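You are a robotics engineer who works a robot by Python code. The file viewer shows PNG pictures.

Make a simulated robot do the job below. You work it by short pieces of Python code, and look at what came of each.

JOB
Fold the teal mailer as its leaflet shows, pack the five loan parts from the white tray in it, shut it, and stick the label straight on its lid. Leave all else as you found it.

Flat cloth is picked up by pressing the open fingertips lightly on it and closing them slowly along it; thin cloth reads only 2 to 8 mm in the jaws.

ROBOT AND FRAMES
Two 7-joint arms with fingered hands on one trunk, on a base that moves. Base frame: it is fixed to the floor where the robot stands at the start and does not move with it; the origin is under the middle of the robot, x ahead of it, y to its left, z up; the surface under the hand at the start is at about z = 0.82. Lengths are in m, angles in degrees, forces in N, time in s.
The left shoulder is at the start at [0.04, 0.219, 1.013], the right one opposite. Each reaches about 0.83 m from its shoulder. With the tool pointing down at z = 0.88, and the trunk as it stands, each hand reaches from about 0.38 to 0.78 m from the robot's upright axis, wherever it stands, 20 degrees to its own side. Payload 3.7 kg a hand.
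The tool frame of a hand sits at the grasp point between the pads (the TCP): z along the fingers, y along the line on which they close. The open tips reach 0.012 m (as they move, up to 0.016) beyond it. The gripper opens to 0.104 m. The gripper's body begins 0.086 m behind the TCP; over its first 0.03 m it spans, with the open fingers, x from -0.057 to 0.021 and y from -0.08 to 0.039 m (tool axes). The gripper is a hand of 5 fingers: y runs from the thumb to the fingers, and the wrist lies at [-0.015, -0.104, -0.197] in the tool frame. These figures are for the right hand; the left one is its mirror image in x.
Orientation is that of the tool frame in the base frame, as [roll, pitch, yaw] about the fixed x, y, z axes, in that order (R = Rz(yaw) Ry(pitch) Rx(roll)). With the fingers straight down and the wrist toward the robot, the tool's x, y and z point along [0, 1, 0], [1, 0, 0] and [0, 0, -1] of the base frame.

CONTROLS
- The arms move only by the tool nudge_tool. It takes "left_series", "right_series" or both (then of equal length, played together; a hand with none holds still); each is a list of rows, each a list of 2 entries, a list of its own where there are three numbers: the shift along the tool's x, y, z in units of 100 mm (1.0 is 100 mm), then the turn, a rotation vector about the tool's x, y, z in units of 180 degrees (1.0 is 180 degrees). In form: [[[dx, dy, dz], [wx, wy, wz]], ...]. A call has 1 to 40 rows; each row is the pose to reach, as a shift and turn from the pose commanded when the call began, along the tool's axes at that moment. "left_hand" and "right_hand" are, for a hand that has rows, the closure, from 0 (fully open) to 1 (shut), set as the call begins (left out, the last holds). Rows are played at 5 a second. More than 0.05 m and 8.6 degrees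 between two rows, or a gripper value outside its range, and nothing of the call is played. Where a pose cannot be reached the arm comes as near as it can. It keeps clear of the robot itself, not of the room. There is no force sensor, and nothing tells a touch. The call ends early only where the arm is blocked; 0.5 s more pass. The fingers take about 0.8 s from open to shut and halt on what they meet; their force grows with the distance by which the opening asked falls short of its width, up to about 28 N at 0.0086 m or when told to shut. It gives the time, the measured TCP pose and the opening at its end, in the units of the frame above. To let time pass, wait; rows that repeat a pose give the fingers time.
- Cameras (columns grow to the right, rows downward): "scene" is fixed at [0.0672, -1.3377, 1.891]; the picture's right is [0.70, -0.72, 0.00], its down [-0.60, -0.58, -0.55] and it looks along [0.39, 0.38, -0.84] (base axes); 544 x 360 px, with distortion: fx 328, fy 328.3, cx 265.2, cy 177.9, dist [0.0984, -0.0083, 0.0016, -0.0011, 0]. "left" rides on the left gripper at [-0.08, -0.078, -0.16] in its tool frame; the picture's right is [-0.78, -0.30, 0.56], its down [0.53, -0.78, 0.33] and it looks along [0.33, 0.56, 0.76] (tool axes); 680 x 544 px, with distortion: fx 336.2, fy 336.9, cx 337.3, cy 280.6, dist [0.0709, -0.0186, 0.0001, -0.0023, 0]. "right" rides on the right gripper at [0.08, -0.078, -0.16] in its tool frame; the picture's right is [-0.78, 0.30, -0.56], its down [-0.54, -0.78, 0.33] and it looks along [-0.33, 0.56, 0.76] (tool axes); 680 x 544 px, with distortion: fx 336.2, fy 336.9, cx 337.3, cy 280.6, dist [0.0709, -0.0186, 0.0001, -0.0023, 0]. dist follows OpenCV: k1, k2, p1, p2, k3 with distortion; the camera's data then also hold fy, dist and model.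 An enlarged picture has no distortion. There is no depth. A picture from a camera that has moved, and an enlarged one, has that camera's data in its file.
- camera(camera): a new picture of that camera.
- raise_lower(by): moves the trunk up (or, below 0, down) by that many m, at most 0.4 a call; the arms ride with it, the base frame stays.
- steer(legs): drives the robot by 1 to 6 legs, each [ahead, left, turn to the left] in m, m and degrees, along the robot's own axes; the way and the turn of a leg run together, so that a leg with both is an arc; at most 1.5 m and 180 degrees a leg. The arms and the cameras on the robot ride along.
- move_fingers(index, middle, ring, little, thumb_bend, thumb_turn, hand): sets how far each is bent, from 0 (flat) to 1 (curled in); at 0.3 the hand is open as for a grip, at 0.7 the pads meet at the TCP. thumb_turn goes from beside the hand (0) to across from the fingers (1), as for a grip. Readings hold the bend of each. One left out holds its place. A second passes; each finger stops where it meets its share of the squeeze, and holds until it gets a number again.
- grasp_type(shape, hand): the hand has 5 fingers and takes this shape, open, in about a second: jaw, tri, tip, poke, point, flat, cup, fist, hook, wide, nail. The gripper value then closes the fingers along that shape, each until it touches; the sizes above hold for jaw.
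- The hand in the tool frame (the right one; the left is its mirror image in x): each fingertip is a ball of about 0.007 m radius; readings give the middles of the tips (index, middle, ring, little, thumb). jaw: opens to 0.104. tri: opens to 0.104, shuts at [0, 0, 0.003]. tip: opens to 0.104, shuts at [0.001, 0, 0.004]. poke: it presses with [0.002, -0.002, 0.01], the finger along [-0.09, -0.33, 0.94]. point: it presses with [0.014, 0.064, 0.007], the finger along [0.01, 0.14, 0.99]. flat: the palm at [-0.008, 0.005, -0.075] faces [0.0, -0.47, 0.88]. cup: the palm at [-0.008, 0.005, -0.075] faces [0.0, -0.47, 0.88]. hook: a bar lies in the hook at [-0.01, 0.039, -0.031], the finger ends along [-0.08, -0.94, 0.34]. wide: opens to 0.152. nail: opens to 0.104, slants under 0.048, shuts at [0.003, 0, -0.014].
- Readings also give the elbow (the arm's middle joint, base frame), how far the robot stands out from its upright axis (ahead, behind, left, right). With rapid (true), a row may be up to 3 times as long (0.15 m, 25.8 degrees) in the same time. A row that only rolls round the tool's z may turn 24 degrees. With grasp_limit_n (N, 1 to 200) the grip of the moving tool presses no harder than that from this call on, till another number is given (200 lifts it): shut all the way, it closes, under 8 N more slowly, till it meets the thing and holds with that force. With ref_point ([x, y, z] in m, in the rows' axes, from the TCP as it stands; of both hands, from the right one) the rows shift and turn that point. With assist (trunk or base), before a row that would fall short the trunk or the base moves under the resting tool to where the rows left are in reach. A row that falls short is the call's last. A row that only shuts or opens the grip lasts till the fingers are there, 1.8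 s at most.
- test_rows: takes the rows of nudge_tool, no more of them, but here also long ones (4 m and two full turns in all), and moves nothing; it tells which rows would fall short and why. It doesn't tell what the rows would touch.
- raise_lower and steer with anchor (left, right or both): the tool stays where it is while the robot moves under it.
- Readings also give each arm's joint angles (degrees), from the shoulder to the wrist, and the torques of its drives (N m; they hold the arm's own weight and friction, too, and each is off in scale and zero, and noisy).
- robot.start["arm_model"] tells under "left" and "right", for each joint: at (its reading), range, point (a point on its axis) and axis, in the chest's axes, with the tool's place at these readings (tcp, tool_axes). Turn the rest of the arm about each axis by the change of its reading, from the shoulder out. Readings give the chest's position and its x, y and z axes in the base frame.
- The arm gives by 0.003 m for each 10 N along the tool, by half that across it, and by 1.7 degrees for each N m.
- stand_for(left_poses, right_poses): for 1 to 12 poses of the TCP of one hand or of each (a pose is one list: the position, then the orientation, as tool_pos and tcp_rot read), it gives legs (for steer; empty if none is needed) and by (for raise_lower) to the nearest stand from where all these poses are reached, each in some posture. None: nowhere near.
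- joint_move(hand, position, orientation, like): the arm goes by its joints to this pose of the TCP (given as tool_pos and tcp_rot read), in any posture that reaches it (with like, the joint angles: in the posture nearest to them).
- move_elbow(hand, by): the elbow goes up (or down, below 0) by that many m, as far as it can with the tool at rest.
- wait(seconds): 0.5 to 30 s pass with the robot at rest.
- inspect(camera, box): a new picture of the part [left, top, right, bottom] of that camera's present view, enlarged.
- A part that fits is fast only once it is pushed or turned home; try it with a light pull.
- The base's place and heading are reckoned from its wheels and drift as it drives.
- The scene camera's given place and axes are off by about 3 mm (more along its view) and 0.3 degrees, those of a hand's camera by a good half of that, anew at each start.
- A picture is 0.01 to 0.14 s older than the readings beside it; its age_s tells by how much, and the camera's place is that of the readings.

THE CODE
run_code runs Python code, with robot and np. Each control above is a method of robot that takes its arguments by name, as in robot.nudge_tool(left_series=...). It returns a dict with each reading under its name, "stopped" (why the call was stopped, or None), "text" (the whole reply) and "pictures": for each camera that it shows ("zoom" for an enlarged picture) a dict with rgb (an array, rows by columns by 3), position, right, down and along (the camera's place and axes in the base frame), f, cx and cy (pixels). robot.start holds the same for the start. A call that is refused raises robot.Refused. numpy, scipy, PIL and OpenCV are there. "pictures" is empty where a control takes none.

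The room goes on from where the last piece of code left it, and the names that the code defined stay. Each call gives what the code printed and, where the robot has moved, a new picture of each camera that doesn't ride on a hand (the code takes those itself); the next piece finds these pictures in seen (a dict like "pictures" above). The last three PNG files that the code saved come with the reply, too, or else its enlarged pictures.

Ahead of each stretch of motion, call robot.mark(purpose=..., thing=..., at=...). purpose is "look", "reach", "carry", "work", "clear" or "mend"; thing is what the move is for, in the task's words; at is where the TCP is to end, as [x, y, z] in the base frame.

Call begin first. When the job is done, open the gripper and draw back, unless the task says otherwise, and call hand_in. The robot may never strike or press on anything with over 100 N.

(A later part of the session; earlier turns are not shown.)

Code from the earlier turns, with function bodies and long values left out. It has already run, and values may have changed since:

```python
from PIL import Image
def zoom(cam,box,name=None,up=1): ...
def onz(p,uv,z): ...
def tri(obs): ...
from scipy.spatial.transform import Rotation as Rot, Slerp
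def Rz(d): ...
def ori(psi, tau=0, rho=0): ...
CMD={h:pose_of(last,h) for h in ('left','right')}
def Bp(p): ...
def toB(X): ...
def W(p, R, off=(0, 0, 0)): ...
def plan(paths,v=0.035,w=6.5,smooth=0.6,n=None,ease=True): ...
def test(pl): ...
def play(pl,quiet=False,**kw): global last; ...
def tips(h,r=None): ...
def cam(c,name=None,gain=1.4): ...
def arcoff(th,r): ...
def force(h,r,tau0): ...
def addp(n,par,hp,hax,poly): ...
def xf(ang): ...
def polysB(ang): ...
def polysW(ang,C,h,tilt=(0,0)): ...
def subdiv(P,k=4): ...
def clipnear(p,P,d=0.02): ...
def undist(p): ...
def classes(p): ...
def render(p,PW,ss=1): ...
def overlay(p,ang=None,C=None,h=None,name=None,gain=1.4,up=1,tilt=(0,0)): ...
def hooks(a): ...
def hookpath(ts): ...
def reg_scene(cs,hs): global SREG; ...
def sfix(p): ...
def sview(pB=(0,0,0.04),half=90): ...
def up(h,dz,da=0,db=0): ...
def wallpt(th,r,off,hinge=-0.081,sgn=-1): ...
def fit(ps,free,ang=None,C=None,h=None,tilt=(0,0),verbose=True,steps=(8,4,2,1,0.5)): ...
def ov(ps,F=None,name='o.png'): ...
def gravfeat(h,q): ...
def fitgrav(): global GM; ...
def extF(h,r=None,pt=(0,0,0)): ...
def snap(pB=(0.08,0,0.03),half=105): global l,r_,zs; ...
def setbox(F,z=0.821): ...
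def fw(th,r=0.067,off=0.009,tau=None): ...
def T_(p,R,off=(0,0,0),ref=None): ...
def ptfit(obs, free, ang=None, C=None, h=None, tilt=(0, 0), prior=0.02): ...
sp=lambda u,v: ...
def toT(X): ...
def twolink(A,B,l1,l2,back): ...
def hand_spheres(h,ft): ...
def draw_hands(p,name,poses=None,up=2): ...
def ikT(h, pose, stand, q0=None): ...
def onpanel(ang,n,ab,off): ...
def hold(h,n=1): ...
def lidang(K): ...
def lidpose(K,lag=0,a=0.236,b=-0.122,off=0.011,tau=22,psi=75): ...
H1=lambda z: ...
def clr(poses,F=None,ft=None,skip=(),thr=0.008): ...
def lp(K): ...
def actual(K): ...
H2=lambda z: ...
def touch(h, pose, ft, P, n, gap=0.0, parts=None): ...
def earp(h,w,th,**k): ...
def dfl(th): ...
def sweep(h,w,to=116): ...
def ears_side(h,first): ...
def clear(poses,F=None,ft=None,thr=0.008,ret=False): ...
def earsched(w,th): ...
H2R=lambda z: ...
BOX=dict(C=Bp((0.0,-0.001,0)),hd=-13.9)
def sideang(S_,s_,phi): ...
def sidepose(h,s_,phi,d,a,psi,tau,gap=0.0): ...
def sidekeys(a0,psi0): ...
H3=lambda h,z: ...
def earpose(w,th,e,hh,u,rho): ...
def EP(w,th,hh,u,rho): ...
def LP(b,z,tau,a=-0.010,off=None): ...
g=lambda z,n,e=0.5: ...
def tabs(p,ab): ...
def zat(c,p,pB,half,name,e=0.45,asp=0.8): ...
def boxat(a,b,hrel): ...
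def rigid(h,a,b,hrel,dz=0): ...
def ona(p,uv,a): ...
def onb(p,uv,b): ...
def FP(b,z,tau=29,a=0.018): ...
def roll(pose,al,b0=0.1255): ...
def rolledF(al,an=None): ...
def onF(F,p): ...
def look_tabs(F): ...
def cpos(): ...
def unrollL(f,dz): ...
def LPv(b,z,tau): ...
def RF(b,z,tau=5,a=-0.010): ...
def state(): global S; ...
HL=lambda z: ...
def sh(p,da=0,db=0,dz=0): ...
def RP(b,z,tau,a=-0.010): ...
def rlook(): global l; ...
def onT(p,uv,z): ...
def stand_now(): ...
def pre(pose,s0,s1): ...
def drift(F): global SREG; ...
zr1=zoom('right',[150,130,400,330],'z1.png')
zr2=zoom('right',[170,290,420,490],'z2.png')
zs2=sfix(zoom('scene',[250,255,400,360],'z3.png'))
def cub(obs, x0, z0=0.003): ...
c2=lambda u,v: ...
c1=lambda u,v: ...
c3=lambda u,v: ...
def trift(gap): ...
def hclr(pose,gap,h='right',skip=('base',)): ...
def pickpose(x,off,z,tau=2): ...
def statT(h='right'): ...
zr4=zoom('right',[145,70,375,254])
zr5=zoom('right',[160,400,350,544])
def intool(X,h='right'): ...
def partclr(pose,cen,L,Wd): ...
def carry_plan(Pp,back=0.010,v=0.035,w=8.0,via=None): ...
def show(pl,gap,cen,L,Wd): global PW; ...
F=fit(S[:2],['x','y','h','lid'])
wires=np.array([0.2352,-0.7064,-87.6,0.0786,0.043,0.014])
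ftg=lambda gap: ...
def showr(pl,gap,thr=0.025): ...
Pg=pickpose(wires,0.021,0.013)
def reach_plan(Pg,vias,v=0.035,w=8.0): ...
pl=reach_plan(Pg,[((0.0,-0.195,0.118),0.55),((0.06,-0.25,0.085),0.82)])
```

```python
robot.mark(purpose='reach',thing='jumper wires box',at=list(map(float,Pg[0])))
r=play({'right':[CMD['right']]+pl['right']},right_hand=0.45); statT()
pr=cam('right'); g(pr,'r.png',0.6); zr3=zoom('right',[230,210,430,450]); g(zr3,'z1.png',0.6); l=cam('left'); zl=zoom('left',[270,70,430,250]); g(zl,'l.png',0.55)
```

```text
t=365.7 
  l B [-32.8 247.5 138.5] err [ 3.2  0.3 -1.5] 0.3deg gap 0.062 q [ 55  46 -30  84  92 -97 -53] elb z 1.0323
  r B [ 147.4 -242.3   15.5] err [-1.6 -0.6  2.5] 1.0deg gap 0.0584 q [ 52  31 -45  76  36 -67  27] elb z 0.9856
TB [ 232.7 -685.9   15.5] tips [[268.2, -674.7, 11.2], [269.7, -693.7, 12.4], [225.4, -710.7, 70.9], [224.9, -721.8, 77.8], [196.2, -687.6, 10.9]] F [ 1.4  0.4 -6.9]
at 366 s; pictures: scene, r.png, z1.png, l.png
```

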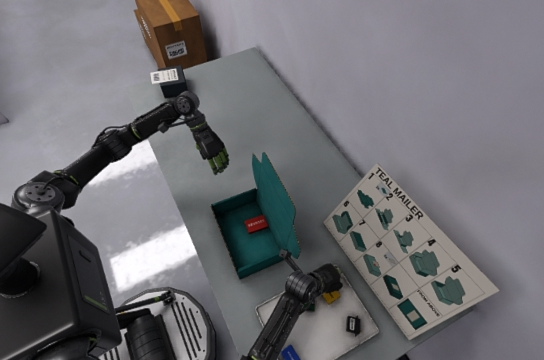

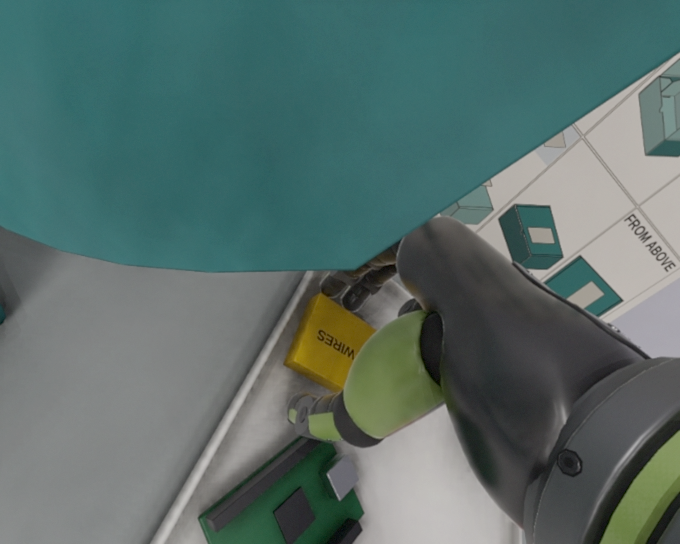

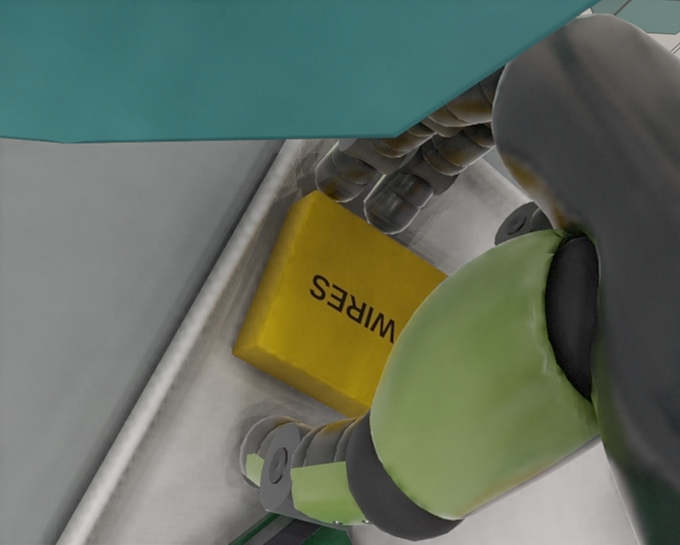

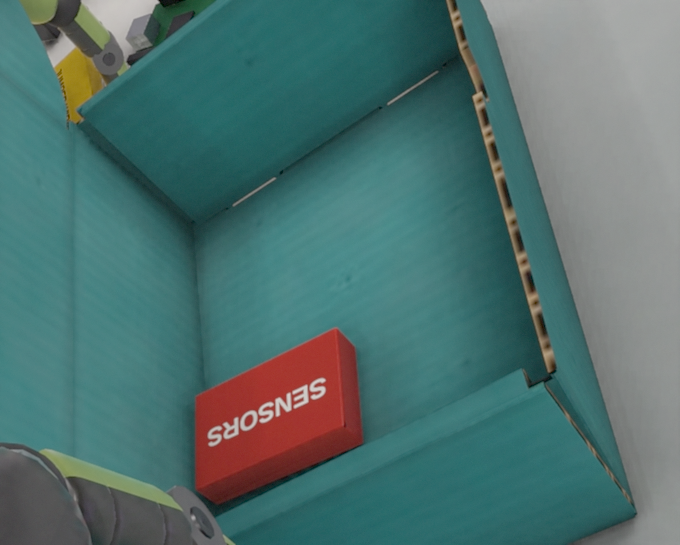

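```python
for uv,z in (((318,191),0.016),((232,352),0.002),((446,273),0.016),((352,416),0.002)): print(np.round(intool(onz(zr3,np.array(uv,float),0.821+z))*1000,1))
Pg=sh(CMD['right'],0.002,0,-0.001)
r=play({'right':[Pg]},right_hand=1.0,grasp_limit_n=12); statT()
zr6=zoom('right',[230,210,430,450]); g(zr6,'z1.png',0.6)
Fl=fit([l],['x','y','h','lid'])
for uv,z in (((337,328),0.016),((196,395),0.016),((343,424),0.016),((363,444),0.002),((356,347),0.002)): 
    X=onz(zl,np.array(uv,float),0.821+z); print(np.round((X[0]-Fl[1])@Rz(Fl[2])*1000,1))
```

```text
[[17.3 26.7 -0.1]]
[[ 17.1 -16.6  12.9]]
[[-27.6  27.7   0.5]]
[[-19.9 -16.1  13.4]]
t=366.4 
  l B [-32.9 248.4 137.2] err [ 3.1  1.1 -2.8] 0.3deg gap 0.062 q [ 55  46 -30  84  92 -97 -53] elb z 1.0313
  r B [ 150.9 -241.7   14.7] err [-0.2 -0.   2.7] 1.1deg gap 0.0481 q [ 52  31 -45  75  36 -67  26] elb z 0.9883
TB [ 236.1 -685.6   14.7] tips [[262.5, -675.6, 11.5], [262.9, -693.7, 10.9], [229.2, -710.5, 70.1], [228.7, -721.6, 77.0], [199.6, -687.4, 10.2]] F [ 4.3  0.1 -9.2]
fit loss 697/69451 C in B [ 2.  -0.3  0. ] hd -23.26 tilt [0 0] {'lid': -3.3}
[ 4.9  4.2 16. ]
[76.9 -0.4 16. ]
[ 7.4 51.  16. ]
[ 7.1 52.3  2. ]
[4.5 4.3 2. ]
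at 367 s; pictures: scene, z1.png
```

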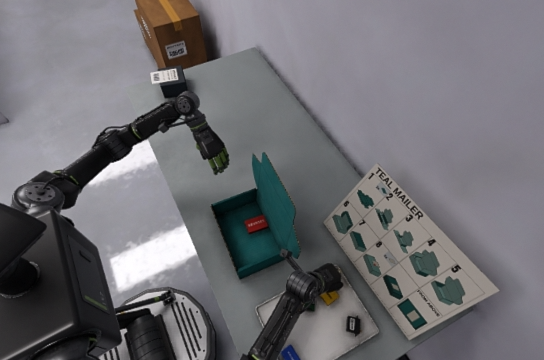

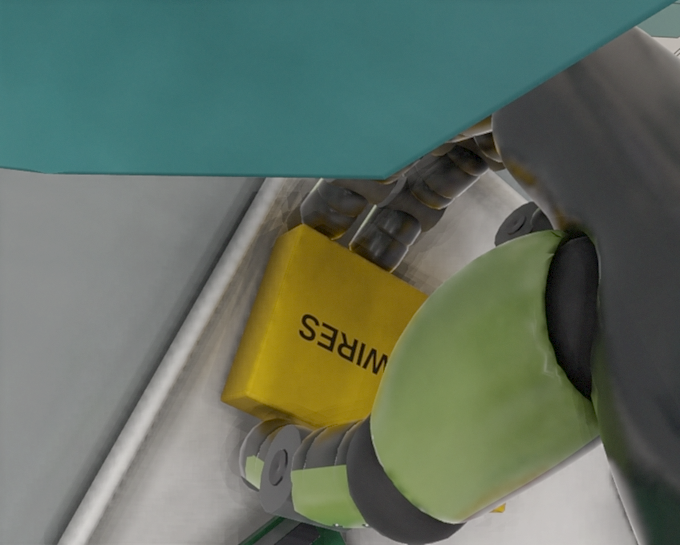

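```python
zr6=zoom('right',[230,210,430,450]); g(zr6,'z1.png',0.6)
rr=robot.camera(camera='right'); print(rr['text'][:600])
```

```text
taken
at 367 s; pictures: z1.png
```

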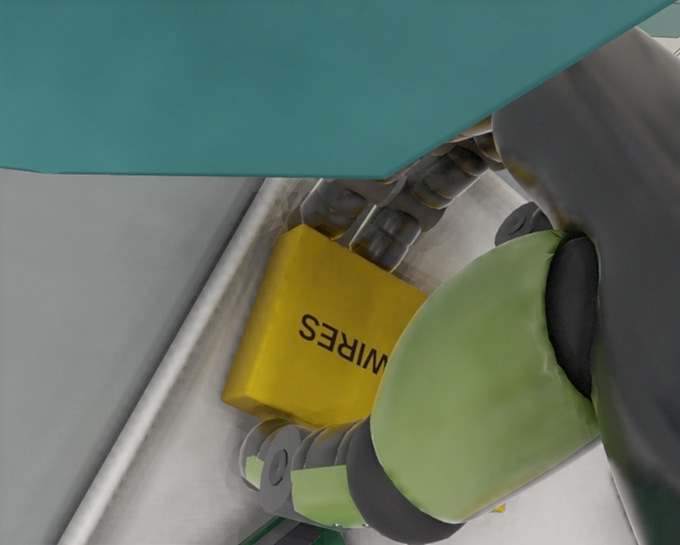

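```python
robot.mark(purpose='mend',thing='jumper wires box',at=list(map(float,sh(CMD['right'],0,0,0.0035)[0])))
r=play({'right':[sh(CMD['right'],0,0,0.0035)]*2},right_hand=1.0); statT()
zr6=zoom('right',[230,210,430,450]); g(zr6,'z1.png',0.6)
```

```text
t=367.6 
  l B [-32.6 248.  137.4] err [ 3.4  0.8 -2.6] 0.3deg gap 0.062 q [ 55  46 -30  84  92 -97 -53] elb z 1.0343
  r B [ 150.9 -241.8   14.9] err [-0.2 -0.1 -0.6] 1.0deg gap 0.0358 q [ 52  31 -45  76  36 -67  27] elb z 0.9856
TB [ 236.1 -685.7   14.9] tips [[254.3, -676.6, 10.9], [255.4, -692.5, 12.3], [229.1, -710.3, 74.4], [228.2, -721.7, 79.7], [200.5, -687.7, 10.8]] F [ 1.8  0.  -3.3]
at 368 s; pictures: scene, z1.png
```

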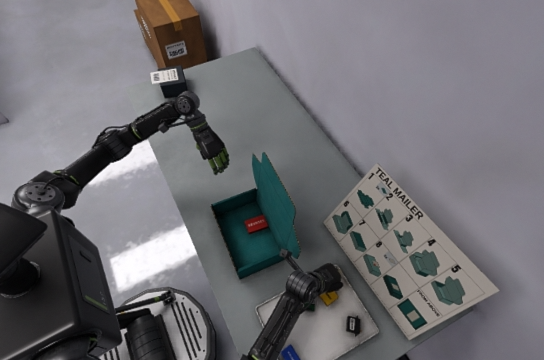

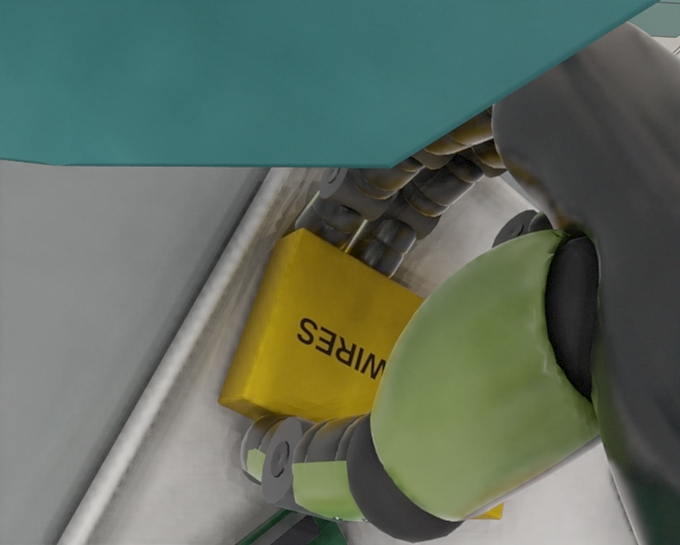

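```python
for uv,z in (((303,227),0.0175),((218,402),0.0035),((420,296),0.0175),((501,520),0.0175),((275,240),0.0035)): print(np.round(intool(onz(zr6,np.array(uv,float),0.821+z))*1000,1))
def carry_plan(Pp,vias,back=0.012,v=0.035,w=8.0,db=0.0):
    p0=CMD['right']; b1=toB(Pp[0]); sl=Slerp([0,1],Rot.from_matrix([p0[1],Pp[1]]))
    a_hi=min(b1[0]-back,0.005) if b1[0]>-0.02 else b1[0]+back
    wps=[(p0[0]+[0,0,0.035],p0[1])]+[(Bp(q),sl(t).as_matrix()) for q,t in vias]+[(Bp((a_hi,b1[1]-0.008+db,0.125)),sl(0.97).as_matrix()),(Bp((a_hi,b1[1]+db,0.075)),Pp[1]),(Bp((a_hi,b1[1]+db/2,b1[2]+0.02)),Pp[1]),Pp]
    return plan({'right':wps},v=v,w=w,smooth=0.6)
cen=(-0.0225,-0.0045)
Pp=W((0.0385,-0.047,0.0155),ori(88,2),(cen[0],cen[1],0))
pl=carry_plan(Pp,[((0.06,-0.25,0.085),0.2),((-0.005,-0.195,0.118),0.5)],db=0.006); show(pl,0.045,cen,0.079,0.044); print(test(pl))
```

```text
[[19.2 10.7 -2.6]]
[[ 17.4 -32.5  10.5]]
[[-19.2  12.2  -2.1]]
[[-60.  -30.2  -2.6]]
[[19.6 11.  11.4]]
0 [ 149. -242.   33.] hand 27 part 106 
1 [ 132. -243.   56.] hand 45 part 90 
2 [ 101. -246.   69.] hand 43 part 80 
3 [  71. -247.   81.] hand 33 part 68 
4 [  45. -236.   93.] hand 20 part 62 
5 [  24. -219.  103.] hand 17 part 65 
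6 [   5. -200.  113.] hand 33 part 54 
7 [  -3. -174.  119.] hand 33 part 36 
8 [  -2. -143.  120.] hand 30 part 24 
9 [   0. -112.  122.] hand 33 part 23 
10 [  2. -81. 123.] hand 32 part 21 
11 [  4. -53. 119.] hand 36 part 20 
12 [  4. -40.  96.] hand 34 part 18 
13 [  5. -38.  62.] hand 24 part 15 
14 [ 11. -40.  30.] hand 20 part 8 
15 [ 16. -42.  16.] hand 13 part 1 
every row is in reach
right fingertips at the last pose, as now bent (base frame): [[0.358, -1.004, 0.83], [0.373, -1.009, 0.83], [0.379, -1.042, 0.892], [0.388, -1.047, 0.898], [0.344, -1.057, 0.829]]
at 368 s; pictures: scene
```

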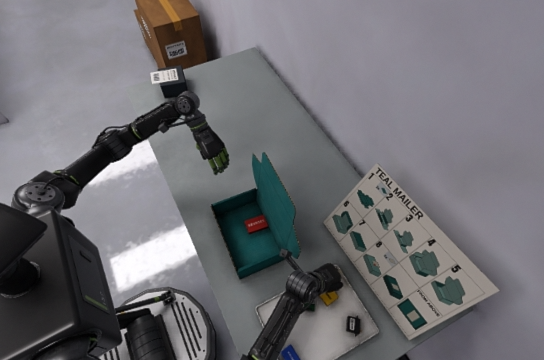

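```python
cen=(-0.0205,-0.0108)
Pp=W((0.0385,-0.054,0.0155),ori(87.5,2),(cen[0],cen[1],0))
pl=carry_plan(Pp,[((0.06,-0.252,0.085),0.2),((-0.005,-0.197,0.118),0.5)],db=0.006)
robot.mark(purpose='carry',thing='jumper wires box',at=list(map(float,Pp[0])))
r=play(pl); print(np.round(tips('right')*1000,1),extF('right'))
S=snap(); g(S[1],'r.png',0.55); zl=zoom('left',[270,70,430,250]); g(zl,'l.png',0.55); F=fit(S[:2],['x','y','h','lid']); Fl=fit(S[:1],['x','y','h','lid'])
```

```text
t=371.1 
  l B [-32.4 248.5 137.1] err [ 3.6  1.3 -2.9] 0.3deg gap 0.062 q [ 55  46 -30  84  92 -97 -53] elb z 1.0343
  r B [ 19.6 -41.5  14.3] err [ 1.1  0.9 -1.6] 0.7deg gap 0.034 q [ 54  19 -51  75  77 -74 -44] elb z 0.9789
[[ 12.1 -22.5  10.6]
 [ 28.1 -22.9  11.6]
 [ 45.4 -49.6  78. ]
 [ 57.  -50.9  83.9]
 [ 18.3 -77.1  10. ]] [ 1.3  1.7 -3.4]
fit loss 2510/177325 C in B [0.9 0.4 0. ] hd -21.37 tilt [0 0] {'lid': -3.0}
fit loss 734/63967 C in B [4. 1. 0.] hd -22.54 tilt [0 0] {'lid': -2.7}
at 371 s; pictures: scene, r.png, l.png
```

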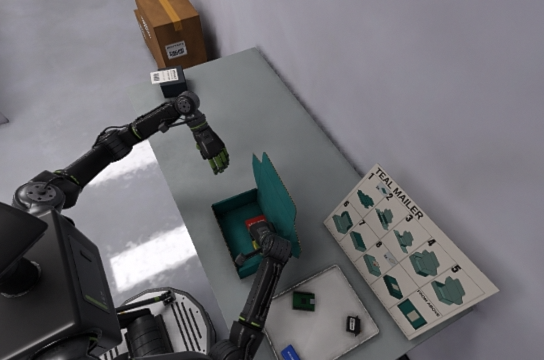

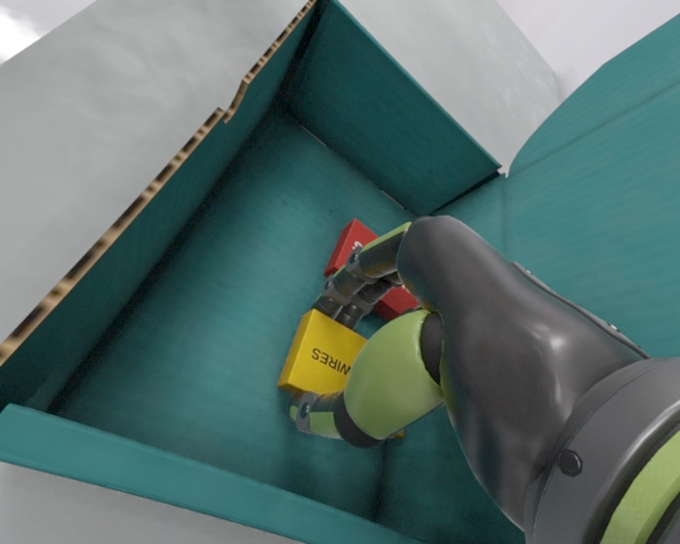

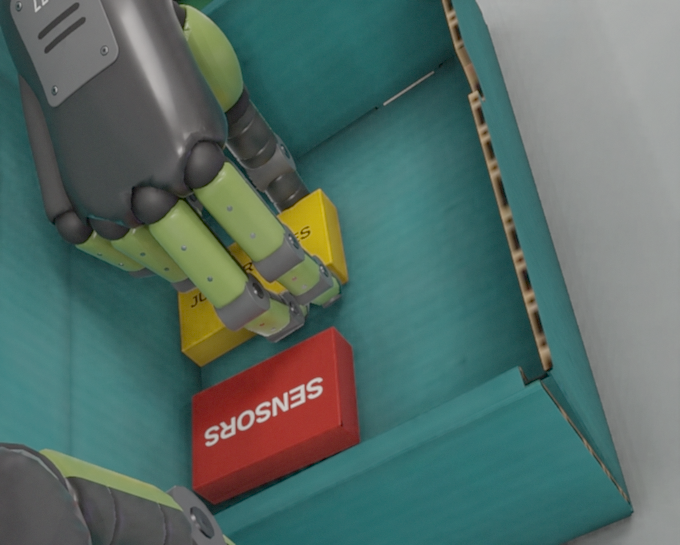

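```python
setbox(F)
X,e=tri([(zr1,(338,27)),(zs2,np.array((622,77))/2)]); print(np.round(toT(X)*1000,1),e)
zz=toT(X)[2]
for uv in ((10,254),(150,158),(290,58)): print(np.round(onT(zr1,uv,zz)*1000,1))
for uv in ((10,164),(200,92),(400,17)): print(np.round(onT(zr4,uv,zz)*1000,1))
pcb=np.array([0.1538,-0.7022,-34.4,0.067,0.0505,0.012])
Pg=pickpose(pcb,-0.004,0.0158,tau=1)
for t in trift(0.06): print(np.round(toT(Pg[0]+Pg[1]@t)*1000,1))
pl=reach_plan(Pg,[((0.0,-0.185,0.118),0.6)]); showr(pl,0.058,0.022); print(test(pl))
```

```text
[ 304.5 -660.1    8.6] [0.0005383178771828779, 0.0005383178771830317]
[[ 127.2 -652.6    8.6]]
[[ 189.3 -655.6    8.6]]
[[ 271.5 -658.4    8.6]]
[[ 145.2 -651.4    8.6]]
[[ 193.8 -653.6    8.6]]
[[ 266.3 -657.1    8.6]]
[ 170.9 -669.    12.7]
[ 185.3 -678.9   12.7]
[ 172.5 -725.3   66.9]
[ 181.5 -733.3   73.2]
[ 136.2 -735.    13.2]
0 [ 16. -43.  34.] r.little/K:17 r.palm/lid:18 r.little/lid:15 r.thumb/sR:20 r.thenar/rR:21 r.thumb/rR:21 r.thenar/iR:21 r.thumb/iR:14
1 [ 11. -44.  66.] r.thumb/sR:21 r.thumb/rR:15 r.thumb/iR:15
2 [  5. -52.  95.] 
3 [  1. -74. 116.] 
4 [   0. -104.  122.] 
5 [   0. -137.  121.] 
6 [   2. -169.  118.] 
7 [  12. -196.  108.] r.little/wR:22
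8 [  30. -218.   93.] r.middle/wR:19
9 [  49. -240.   76.] 
10 [  65. -259.   57.] 
11 [  72. -266.   30.] 
12 [  73. -267.   16.] 
every row is in reach
right fingertips at the last pose, as now bent (base frame): [[0.34, -1.237, 0.831], [0.35, -1.249, 0.831], [0.342, -1.277, 0.9], [0.349, -1.287, 0.905], [0.303, -1.277, 0.832]]
at 371 s; pictures: scene
```

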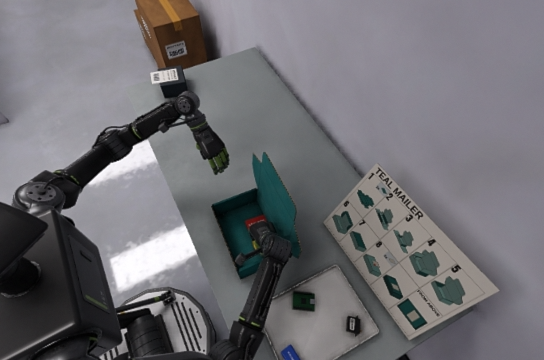

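```python
Pg=pickpose(pcb,-0.008,0.0162,tau=1)
p_rel=sh(CMD['right'],0,-0.003,0.001); c_=CMD['right']; CMD['right']=p_rel
pl=reach_plan(Pg,[((0.0,-0.187,0.118),0.6)]); CMD['right']=c_
robot.mark(purpose='reach',thing='circuit board',at=list(map(float,Pg[0])))
r=play({'right':[p_rel]+pl['right']},right_hand=0.42); statT()
pr=cam('right'); g(pr,'r.png',0.6); zr3=zoom('right',[230,210,430,450]); g(zr3,'z1.png',0.6); l=cam('left'); zl=zoom('left',[270,70,430,250]); g(zl,'l.png',0.55)
```

```text
t=374.3 
  l B [-32.9 246.7 138.5] err [ 4.  -0.1 -1.5] 0.3deg gap 0.062 q [ 55  46 -30  84  92 -98 -53] elb z 1.0343
  r B [  74.6 -269.    15.2] err [-1.6  0.2 -1. ] 0.8deg gap 0.0619 q [ 49  41 -39  75  79 -71 -41] elb z 0.9974
TB [ 158.8 -706.4   15.2] tips [[173.2, -669.9, 11.1], [186.2, -681.2, 10.5], [175.5, -726.6, 70.1], [184.1, -734.0, 77.2], [137.7, -738.3, 12.5]] F [-0.6 -0.2  0.2]
at 374 s; pictures: scene, r.png, z1.png, l.png
```

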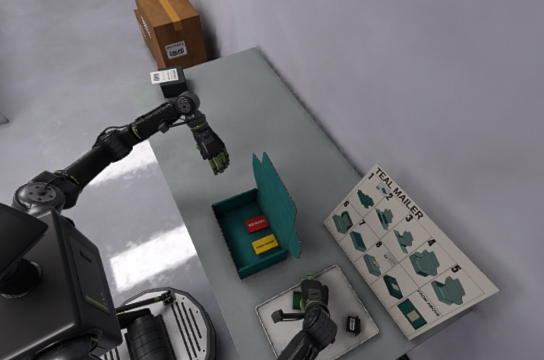

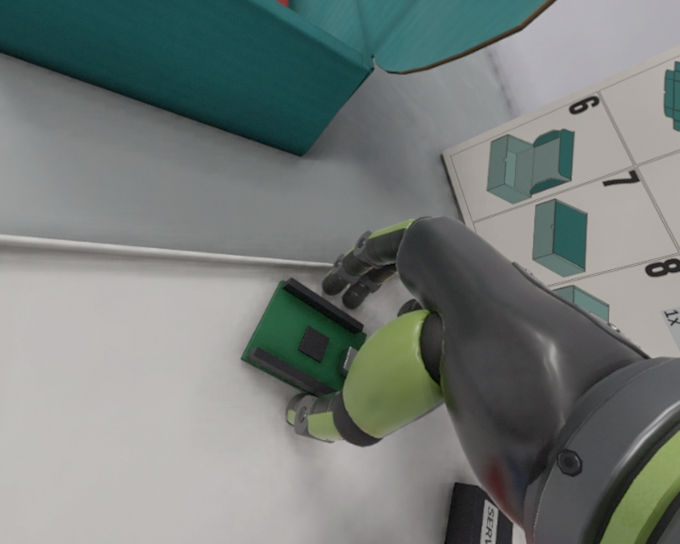

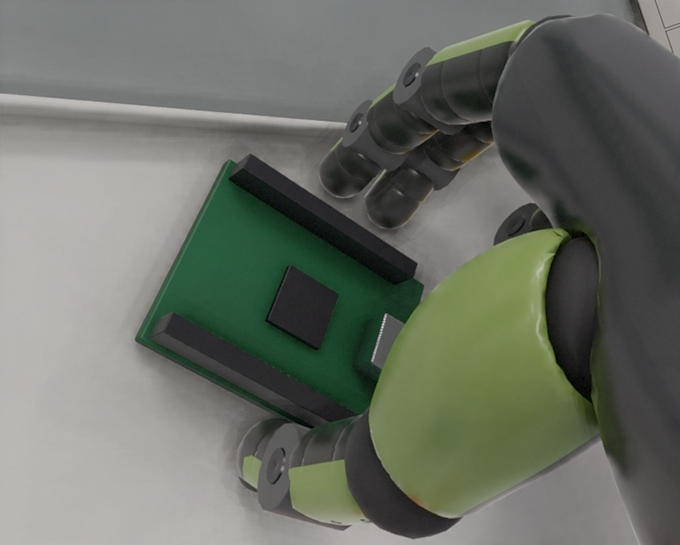

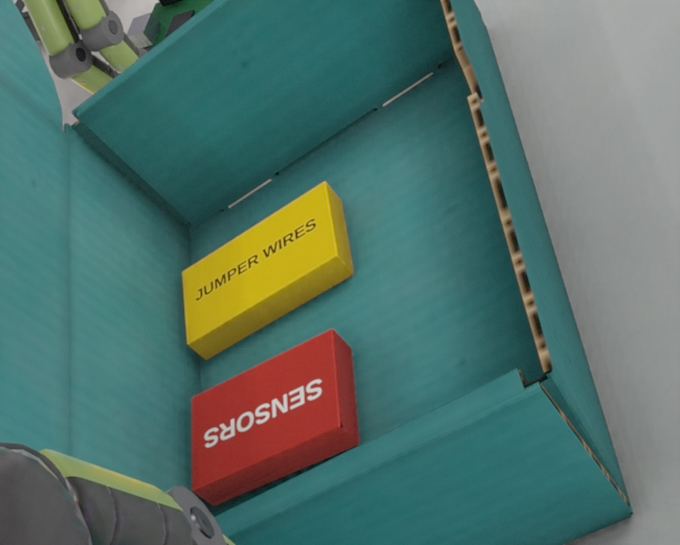

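```python
for uv,z in (((228,160),0.005),((137,337),0.005),((424,284),0.005),((251,153),0.013),((416,262),0.013)): print(np.round(intool(onz(zr3,np.array(uv,float),0.821+z))*1000,1))
Pg=pickpose(pcb,-0.008,0.0152,tau=2.5)
r=play({'right':[Pg]},quiet=True); statT()
r=play({'right':[Pg]},right_hand=1.0,grasp_limit_n=12); statT()
zr6=zoom('right',[230,210,430,450]); g(zr6,'z1.png',0.6)
g(zoom('right',[450,90,630,290]),'z2.png',0.7); zsv=zoom('right',[420,460,540,544]); g(zsv,'z3.png',0.45)
```

```text
[[38.8 25.7 10.4]]
[[ 39.3 -25.2  10.2]]
[[-28.5  26.4  10.2]]
[[36.3 26.3  2.4]]
[[-19.   26.1   2.2]]
TB [ 160.2 -706.5   16.4] tips [[174.6, -670.0, 13.2], [188.7, -680.5, 13.7], [176.0, -727.8, 71.1], [184.6, -735.3, 78.3], [139.1, -738.3, 12.7]] F [ 1.4  0.5 -4.8]
t=376.0 
  l B [-32.9 246.7 138.5] err [ 4.  -0.1 -1.5] 0.3deg gap 0.062 q [ 55  46 -30  84  92 -98 -53] elb z 1.0324
  r B [  76.2 -269.3   16.1] err [ 0.  -0.1  0.9] 1.0deg gap 0.044 q [ 48  41 -38  75  80 -70 -42] elb z 0.9938
TB [ 160.4 -706.8   16.1] tips [[166.5, -681.2, 12.7], [182.3, -691.7, 12.7], [176.3, -727.8, 73.8], [184.6, -735.5, 79.1], [139.6, -736.7, 12.1]] F [ 0.7  1.1 -3.7]
at 376 s; pictures: scene, z1.png, z2.png, z3.png
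```

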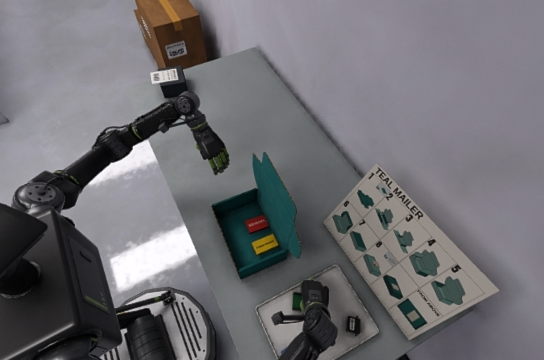

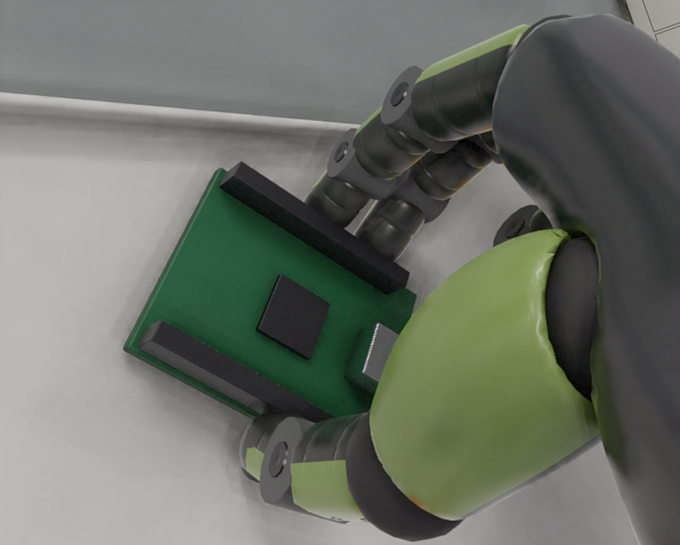

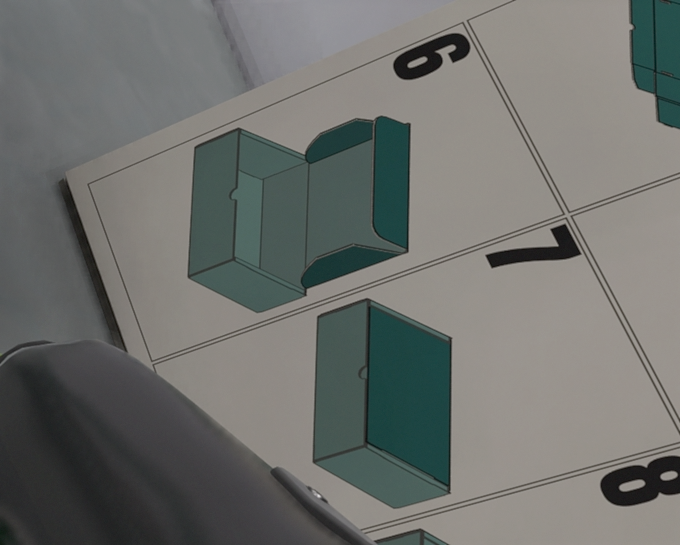

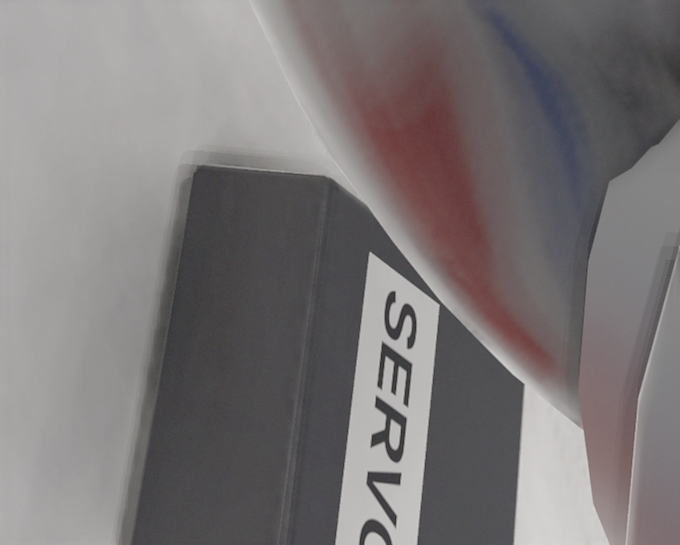

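```python
for uv,z in (((219,168),0.005),((125,347),0.005),((417,292),0.005)): print(np.round(intool(onz(zr6,np.array(uv,float),0.821+z))*1000,1))
robot.mark(purpose='carry',thing='circuit board',at=list(map(float,Bp((-0.04,-0.05,0.016)))))
r=play({'right':[sh(CMD['right'],0,0,0.012),sh(CMD['right'],-0.002,0,0.035)]}); statT()
zr7=zoom('right',[230,210,430,450]); g(zr7,'z1.png',0.6)
Fl=fit([l],['x','y','h','lid'])
for uv,z in (((326,180),0.016),((336,256),0.016),((354,273),0.002),((182,272),0.016),((333,328),0.016),((359,443),0.002)): 
    X=onz(zl,np.array(uv,float),0.821+z); print(np.round((X[0]-Fl[1])@Rz(Fl[2])*1000,1))
```

```text
[[39.8 21.  11.8]]
[[ 40.9 -30.   10.5]]
[[-27.4  21.3  11.6]]
t=376.9 
  l B [-32.9 247.  138.5] err [ 4.1  0.1 -1.5] 0.3deg gap 0.062 q [ 55  46 -30  84  92 -97 -53] elb z 1.0311
  r B [  74.1 -268.9   48.7] err [-0.1  0.3 -1.5] 1.0deg gap 0.0416 q [ 51  43 -38  78  81 -73 -39] elb z 1.0098
TB [ 158.4 -706.3   48.7] tips [[164.5, -680.7, 45.3], [180.0, -690.4, 44.5], [174.5, -726.5, 111.8], [183.4, -733.6, 117.0], [137.4, -734.2, 45.2]] F [0.4 0.7 0.6]
fit loss 616/68041 C in B [ 3.1 -0.6  0. ] hd -22.55 tilt [0 0] {'lid': -3.7}
[ -0.8 -75.9  16. ]
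[ -0.3 -30.8  16. ]
[ -0.7 -32.4   2. ]
[ 79.5 -74.8  16. ]
[ 5.6  5.1 16. ]
[ 8.3 52.6  2. ]
at 377 s; pictures: scene, z1.png
```

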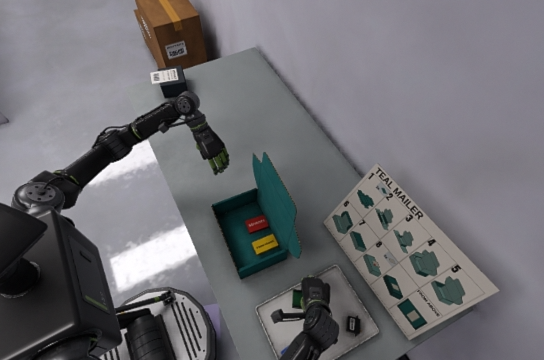

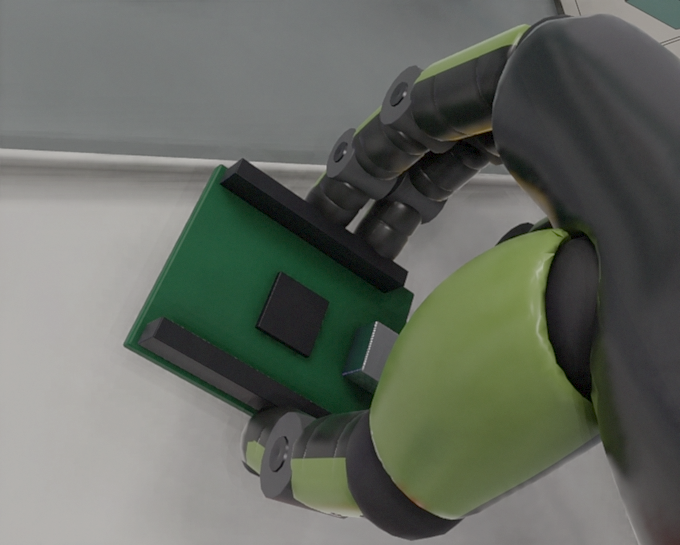

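```python
cen=(0.0065,-0.004)
Pp=W((-0.0385,-0.051,0.0162),ori(90,2.5),(cen[0],cen[1],0))
p0=CMD['right']; sl=Slerp([0,1],Rot.from_matrix([p0[1],Pp[1]])); b1=toB(Pp[0])
wps=[(Bp((0.0,-0.2,0.115)),sl(0.4).as_matrix()),(Bp((-0.025,b1[1]-0.005,0.125)),sl(0.97).as_matrix()),(Bp((b1[0]+0.004,b1[1]+0.004,0.075)),Pp[1]),(Bp((b1[0]-0.001,b1[1]+0.002,0.035)),Pp[1]),Pp]
pl=plan({'right':wps},v=0.03,w=8); show(pl,0.047,cen,0.068,0.051)
r=play(pl); print(np.round(tips('right')*1000,1),extF('right'))
S=snap(); g(S[1],'r.png',0.55); zl=zoom('left',[270,70,430,250]); g(zl,'l.png',0.55); F=fit(S[:2],['x','y','h','lid'])
```

```text
0 [  64. -260.   59.] hand 46 part 90 
1 [  46. -243.   75.] hand 29 part 77 
2 [  28. -226.   90.] hand 25 part 62 
3 [  11. -209.  105.] hand 28 part 51 
4 [  -1. -186.  115.] hand 34 part 37 
5 [  -7. -158.  118.] hand 27 part 26 
6 [ -12. -130.  120.] hand 33 part 27 
7 [ -17. -101.  122.] hand 30 part 27 
8 [-21. -73. 122.] hand 33 part 32 
9 [-25. -53. 112.] hand 36 part 27 
10 [-27. -46.  87.] hand 26 part 16 
11 [-30. -44.  58.] hand 16 part 12 
12 [-32. -46.  29.] hand 15 part 8 
13 [-32. -47.  16.] hand 13 part 8 
t=380.1 
  l B [-34.1 247.8 139. ] err [ 2.8  0.9 -1. ] 0.3deg gap 0.062 q [ 55  46 -30  84  92 -97 -53] elb z 1.0311
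  r B [-32.5 -46.5  13.8] err [-0.5  0.5 -2.6] 0.7deg gap 0.0411 q [ 50  24 -52  88  77 -74 -39] elb z 0.9695
[[-41.8 -21.8  10.7]
 [-23.6 -21.1   9.8]
 [ -6.4 -54.5  78.2]
 [  4.6 -55.8  83.7]
 [-34.2 -81.4   9.9]] [-0.  -0.2 -2.7]
fit loss 2021/125000 C in B [ 0.  -1.3  0. ] hd -21.58 tilt [0 0] {'lid': -4.0}
at 380 s; pictures: scene, r.png, l.png
```

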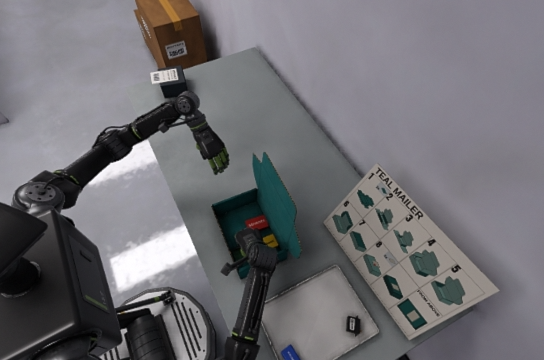

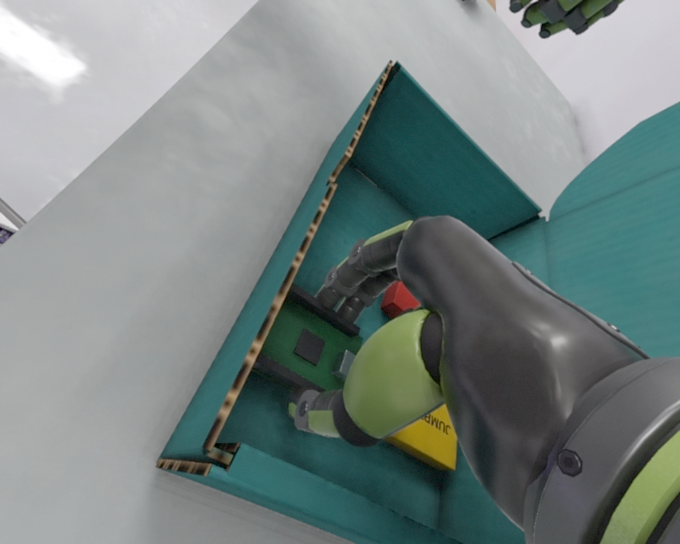

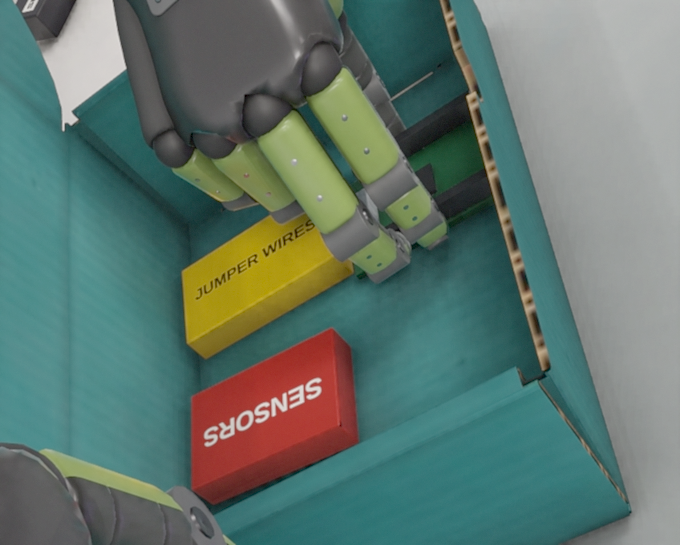

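```python
setbox(F)
for uv in ((5,400),(100,468),(200,541)): print('rim',np.round(onT(zr2,uv,0.009)*1000,1))
for uv in ((90,383),(260,478)): print('bat near side',np.round(onT(zr2,uv,0.008)*1000,1))
for uv in ((165,263),(320,362)): print('bat far side',np.round(onT(zr2,uv,0.013)*1000,1))
for uv in ((64,392),(325,540)): print('bat near side',np.round(onT(zr5,uv,0.008)*1000,1))
for uv in ((275,92),(640,335)): print('bat far side',np.round(onT(zr5,uv,0.013)*1000,1))
for uv in ((205,108),(58,345)): print('bat left',np.round(onT(zr5,uv,0.005)*1000,1))
for uv in ((649,370),(598,535)): print('bat right',np.round(onT(zr5,uv,0.014)*1000,1))
for a_,b_ in ((c2(246,749),(241,294)),(c2(568,938),(543,473))):
    X,e=tri([(zr2,a_),(zr5,np.array(b_))]); print(np.round(toT(X)*1000,1),e)
```

```text
rim [[   9.  -773.7    9. ]]
rim [[   8.2 -806.     9. ]]
rim [[   7.  -842.3    9. ]]
bat near side [[  23.6 -790.2    8. ]]
bat near side [[  28.6 -849.4    8. ]]
bat far side [[  59.8 -786.5   13. ]]
bat far side [[  64.  -845.9   13. ]]
bat near side [[  23.3 -786.4    8. ]]
bat near side [[  26.1 -822.7    8. ]]
bat far side [[  59.2 -784.8   13. ]]
bat far side [[  64.4 -847.6   13. ]]
bat left [[  54.4 -780.7    5. ]]
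bat left [[  26.4 -783.4    5. ]]
bat right [[  61.4 -850.5   14. ]]
bat right [[  42.5 -853.2   14. ]]
[  39.8 -794.8   15.8] [0.000127980756849674, 0.00012798075684989054]
[  43.8 -840.9   15.8] [6.502342199057206e-05, 6.502342199034145e-05]
at 380 s; pictures: none, as the robot has not moved
```

```python
for uv in ((578,10),(480,185),(415,295),(285,525)): print('rimR',np.round(onT(zr2,uv,0.009)*1000,1))
X,e=tri([(zr1,(660,385)),(zs2,np.array((850,568))/2)]); print(np.round(toT(X)*1000,1),e)
for uv in ((905,512),(800,596),(620,702),(66,372)): print('rim scene',np.round(onT(zs2,np.array(uv)/2,0.009)*1000,1))
zs3=sfix(zoom('scene',[245,270,385,360])); Image.fromarray((255*(np.array(Image.fromarray(zs3['rgb']).resize((1088,700),Image.LANCZOS))/255.)**0.5).astype('uint8')).save('z3.png'); print(zs3['rgb'].shape)
im=Image.fromarray(zr2['rgb']).crop((0,300,440,545)).resize((1100,612),Image.LANCZOS); Image.fromarray((255*(np.array(im)/255.)**0.8).astype('uint8')).save('z2.png')
```

```text
rimR [[ 251.3 -873.1    9. ]]
rimR [[ 151.9 -869.5    9. ]]
rimR [[ 102.1 -866.5    9. ]]
rimR [[  22.2 -863.4    9. ]]
[ 262.5 -869.2   28.8] [0.008443841301269227, 0.008443841301269295]
rim scene [[ 297.5 -870.8    9. ]]
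rim scene [[ 238.7 -874.6    9. ]]
rim scene [[ 150.6 -869.7    9. ]]
rim scene [[  15.7 -647.3    9. ]]
(358, 544, 3)
at 380 s; pictures: z3.png, z2.png
```

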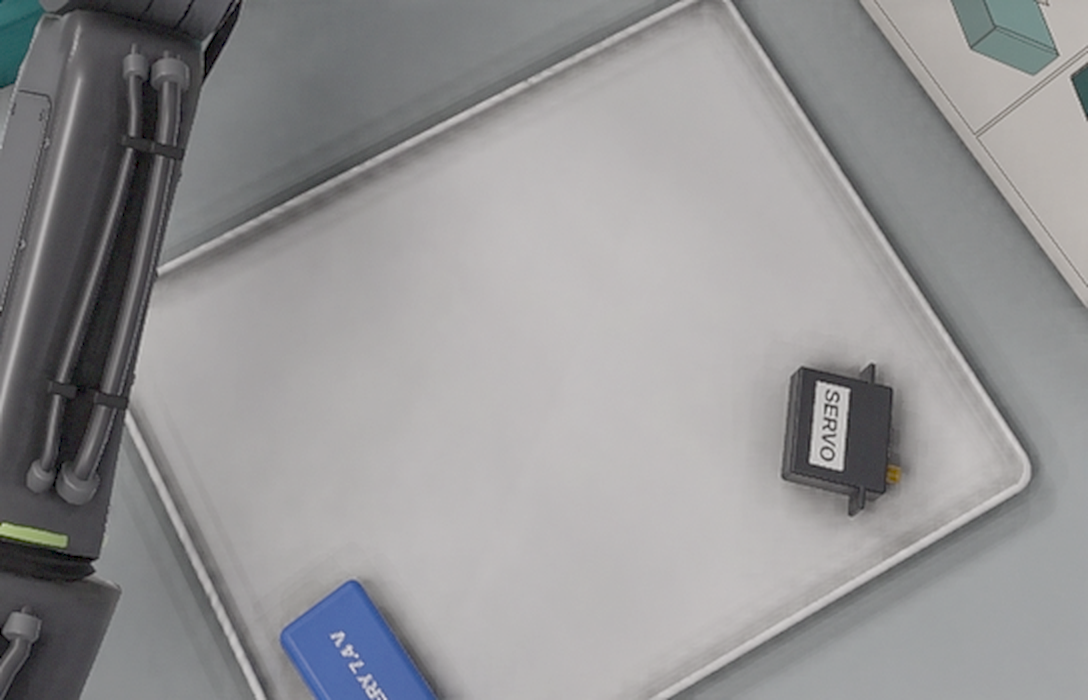

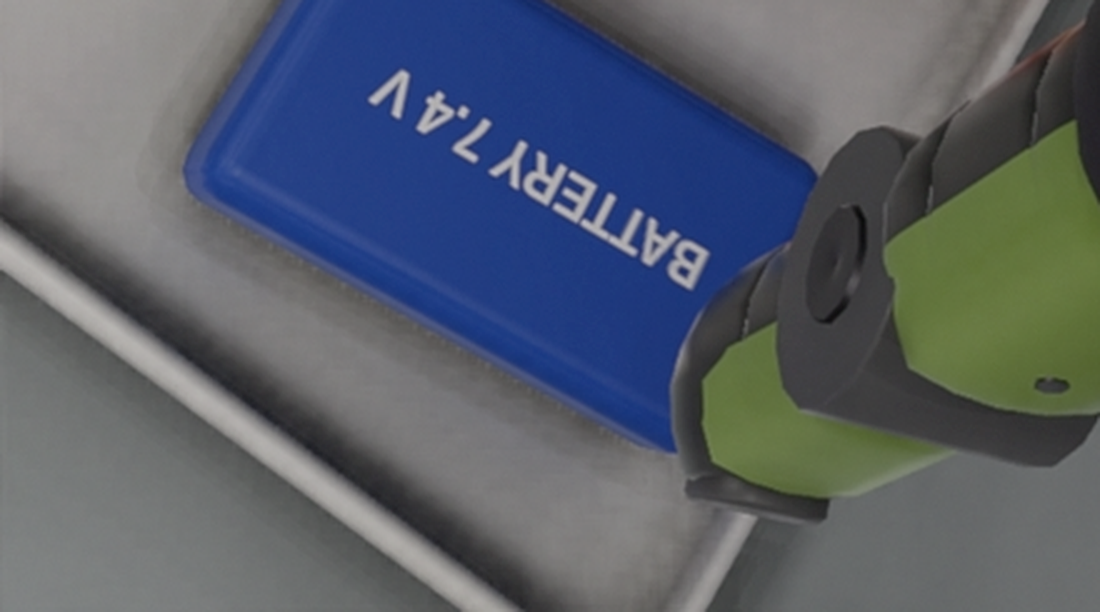

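```python
for z in (0.006,0.010,0.014,0.018):
    A=np.array([onT(zr1,uv,z)[0] for uv in ((10,254),(150,158))]); Bq=np.array([onT(zr3,uv,z)[0] for uv in ((0,100),(340,126))]); Cq=np.array([onT(zr4,uv,z)[0] for uv in ((10,164),(200,92))])
    f=lambda Q,a: Q[0,1]+(Q[1,1]-Q[0,1])*(a-Q[0,0])/(Q[1,0]-Q[0,0])
    print(z,[round(f(Q,0.15)*1000,1) for Q in (A,Bq,Cq)],'front rim a',np.round(onT(zr2,(120,482),z)*1000,1))
```

```text
0.006 [np.float64(-653.0), np.float64(-651.9), np.float64(-650.1)] front rim a [[   8.3 -813.9    6. ]]
0.01 [np.float64(-654.1), np.float64(-653.7), np.float64(-652.4)] front rim a [[   8.  -812.7   10. ]]
0.014 [np.float64(-655.1), np.float64(-655.5), np.float64(-654.7)] front rim a [[   7.8 -811.5   14. ]]
0.018 [np.float64(-656.2), np.float64(-657.3), np.float64(-656.9)] front rim a [[   7.5 -810.3   18. ]]
at 380 s; pictures: none, as the robot has not moved
```

```python
bat=np.array([0.0439,-0.817,-85.3,0.0705,0.036,0.0135])
Ph=T_((0.0495,-0.8165,0.036),ori(4.7,1))
p_rel=sh(CMD['right'],0,-0.0015,0.001); c_=CMD['right']; CMD['right']=p_rel
p0=p_rel; b0=toB(p0[0]); sl=Slerp([0,1],Rot.from_matrix([p0[1],Ph[1]]))
wps=[(Bp((b0[0],b0[1],0.04)),p0[1]),(Bp((b0[0]+0.004,b0[1]+0.002,0.09)),p0[1]),(Bp((-0.025,b0[1]-0.035,0.125)),sl(0.08).as_matrix()),(Bp((-0.025,-0.19,0.12)),sl(0.45).as_matrix()),(Ph[0]+[0,0,0.03],Ph[1]),Ph]
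pl=plan({'right':wps},v=0.035,w=8); CMD['right']=c_; showr(pl,0.058,0.014)
robot.mark(purpose='reach',thing='battery',at=list(map(float,Ph[0]-[0,0,0.02])))
r=play({'right':[p_rel]+pl['right']},right_hand=0.44); statT()
pr=cam('right'); g(pr,'r.png',0.6); zr3=zoom('right',[210,250,430,470]); g(zr3,'z1.png',0.6); l=cam('left'); zl=zoom('left',[270,70,430,250]); g(zl,'l.png',0.55)
```

```text
0 [-31. -47.  37.] r.thumb/iR:10
1 [-29. -48.  71.] r.thumb/rR:12 r.thumb/iR:12
2 [-27. -59. 100.] 
3 [-25. -83. 119.] 
4 [ -25. -111.  123.] 
5 [ -25. -140.  122.] 
6 [ -25. -169.  121.] 
7 [ -25. -199.  117.] 
8 [ -25. -232.  108.] 
9 [ -25. -266.   99.] 
10 [ -25. -299.   90.] 
11 [ -24. -333.   81.] 
12 [ -24. -365.   70.] 
13 [ -24. -383.   49.] 
14 [ -24. -386.   36.] 
t=383.7 
  l B [-33.1 247.7 137.7] err [ 4.7 -0.4 -2.3] 0.3deg gap 0.062 q [ 55  46 -30  84  92 -97 -53] elb z 1.0336
  r B [ -23.  -387.3   36.8] err [ 1.2 -1.   0.8] 1.0deg gap 0.0591 q [ 21  74 -29 114  54 -58  31] elb z 1.0637
TB [  50.6 -817.6   36.8] tips [[85.5, -805.9, 32.6], [88.4, -822.5, 33.4], [45.7, -842.8, 92.2], [45.3, -853.7, 98.9], [13.0, -820.7, 33.3]] F [-0.8 -0.5  0.3]
at 384 s; pictures: scene, r.png, z1.png, l.png
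```

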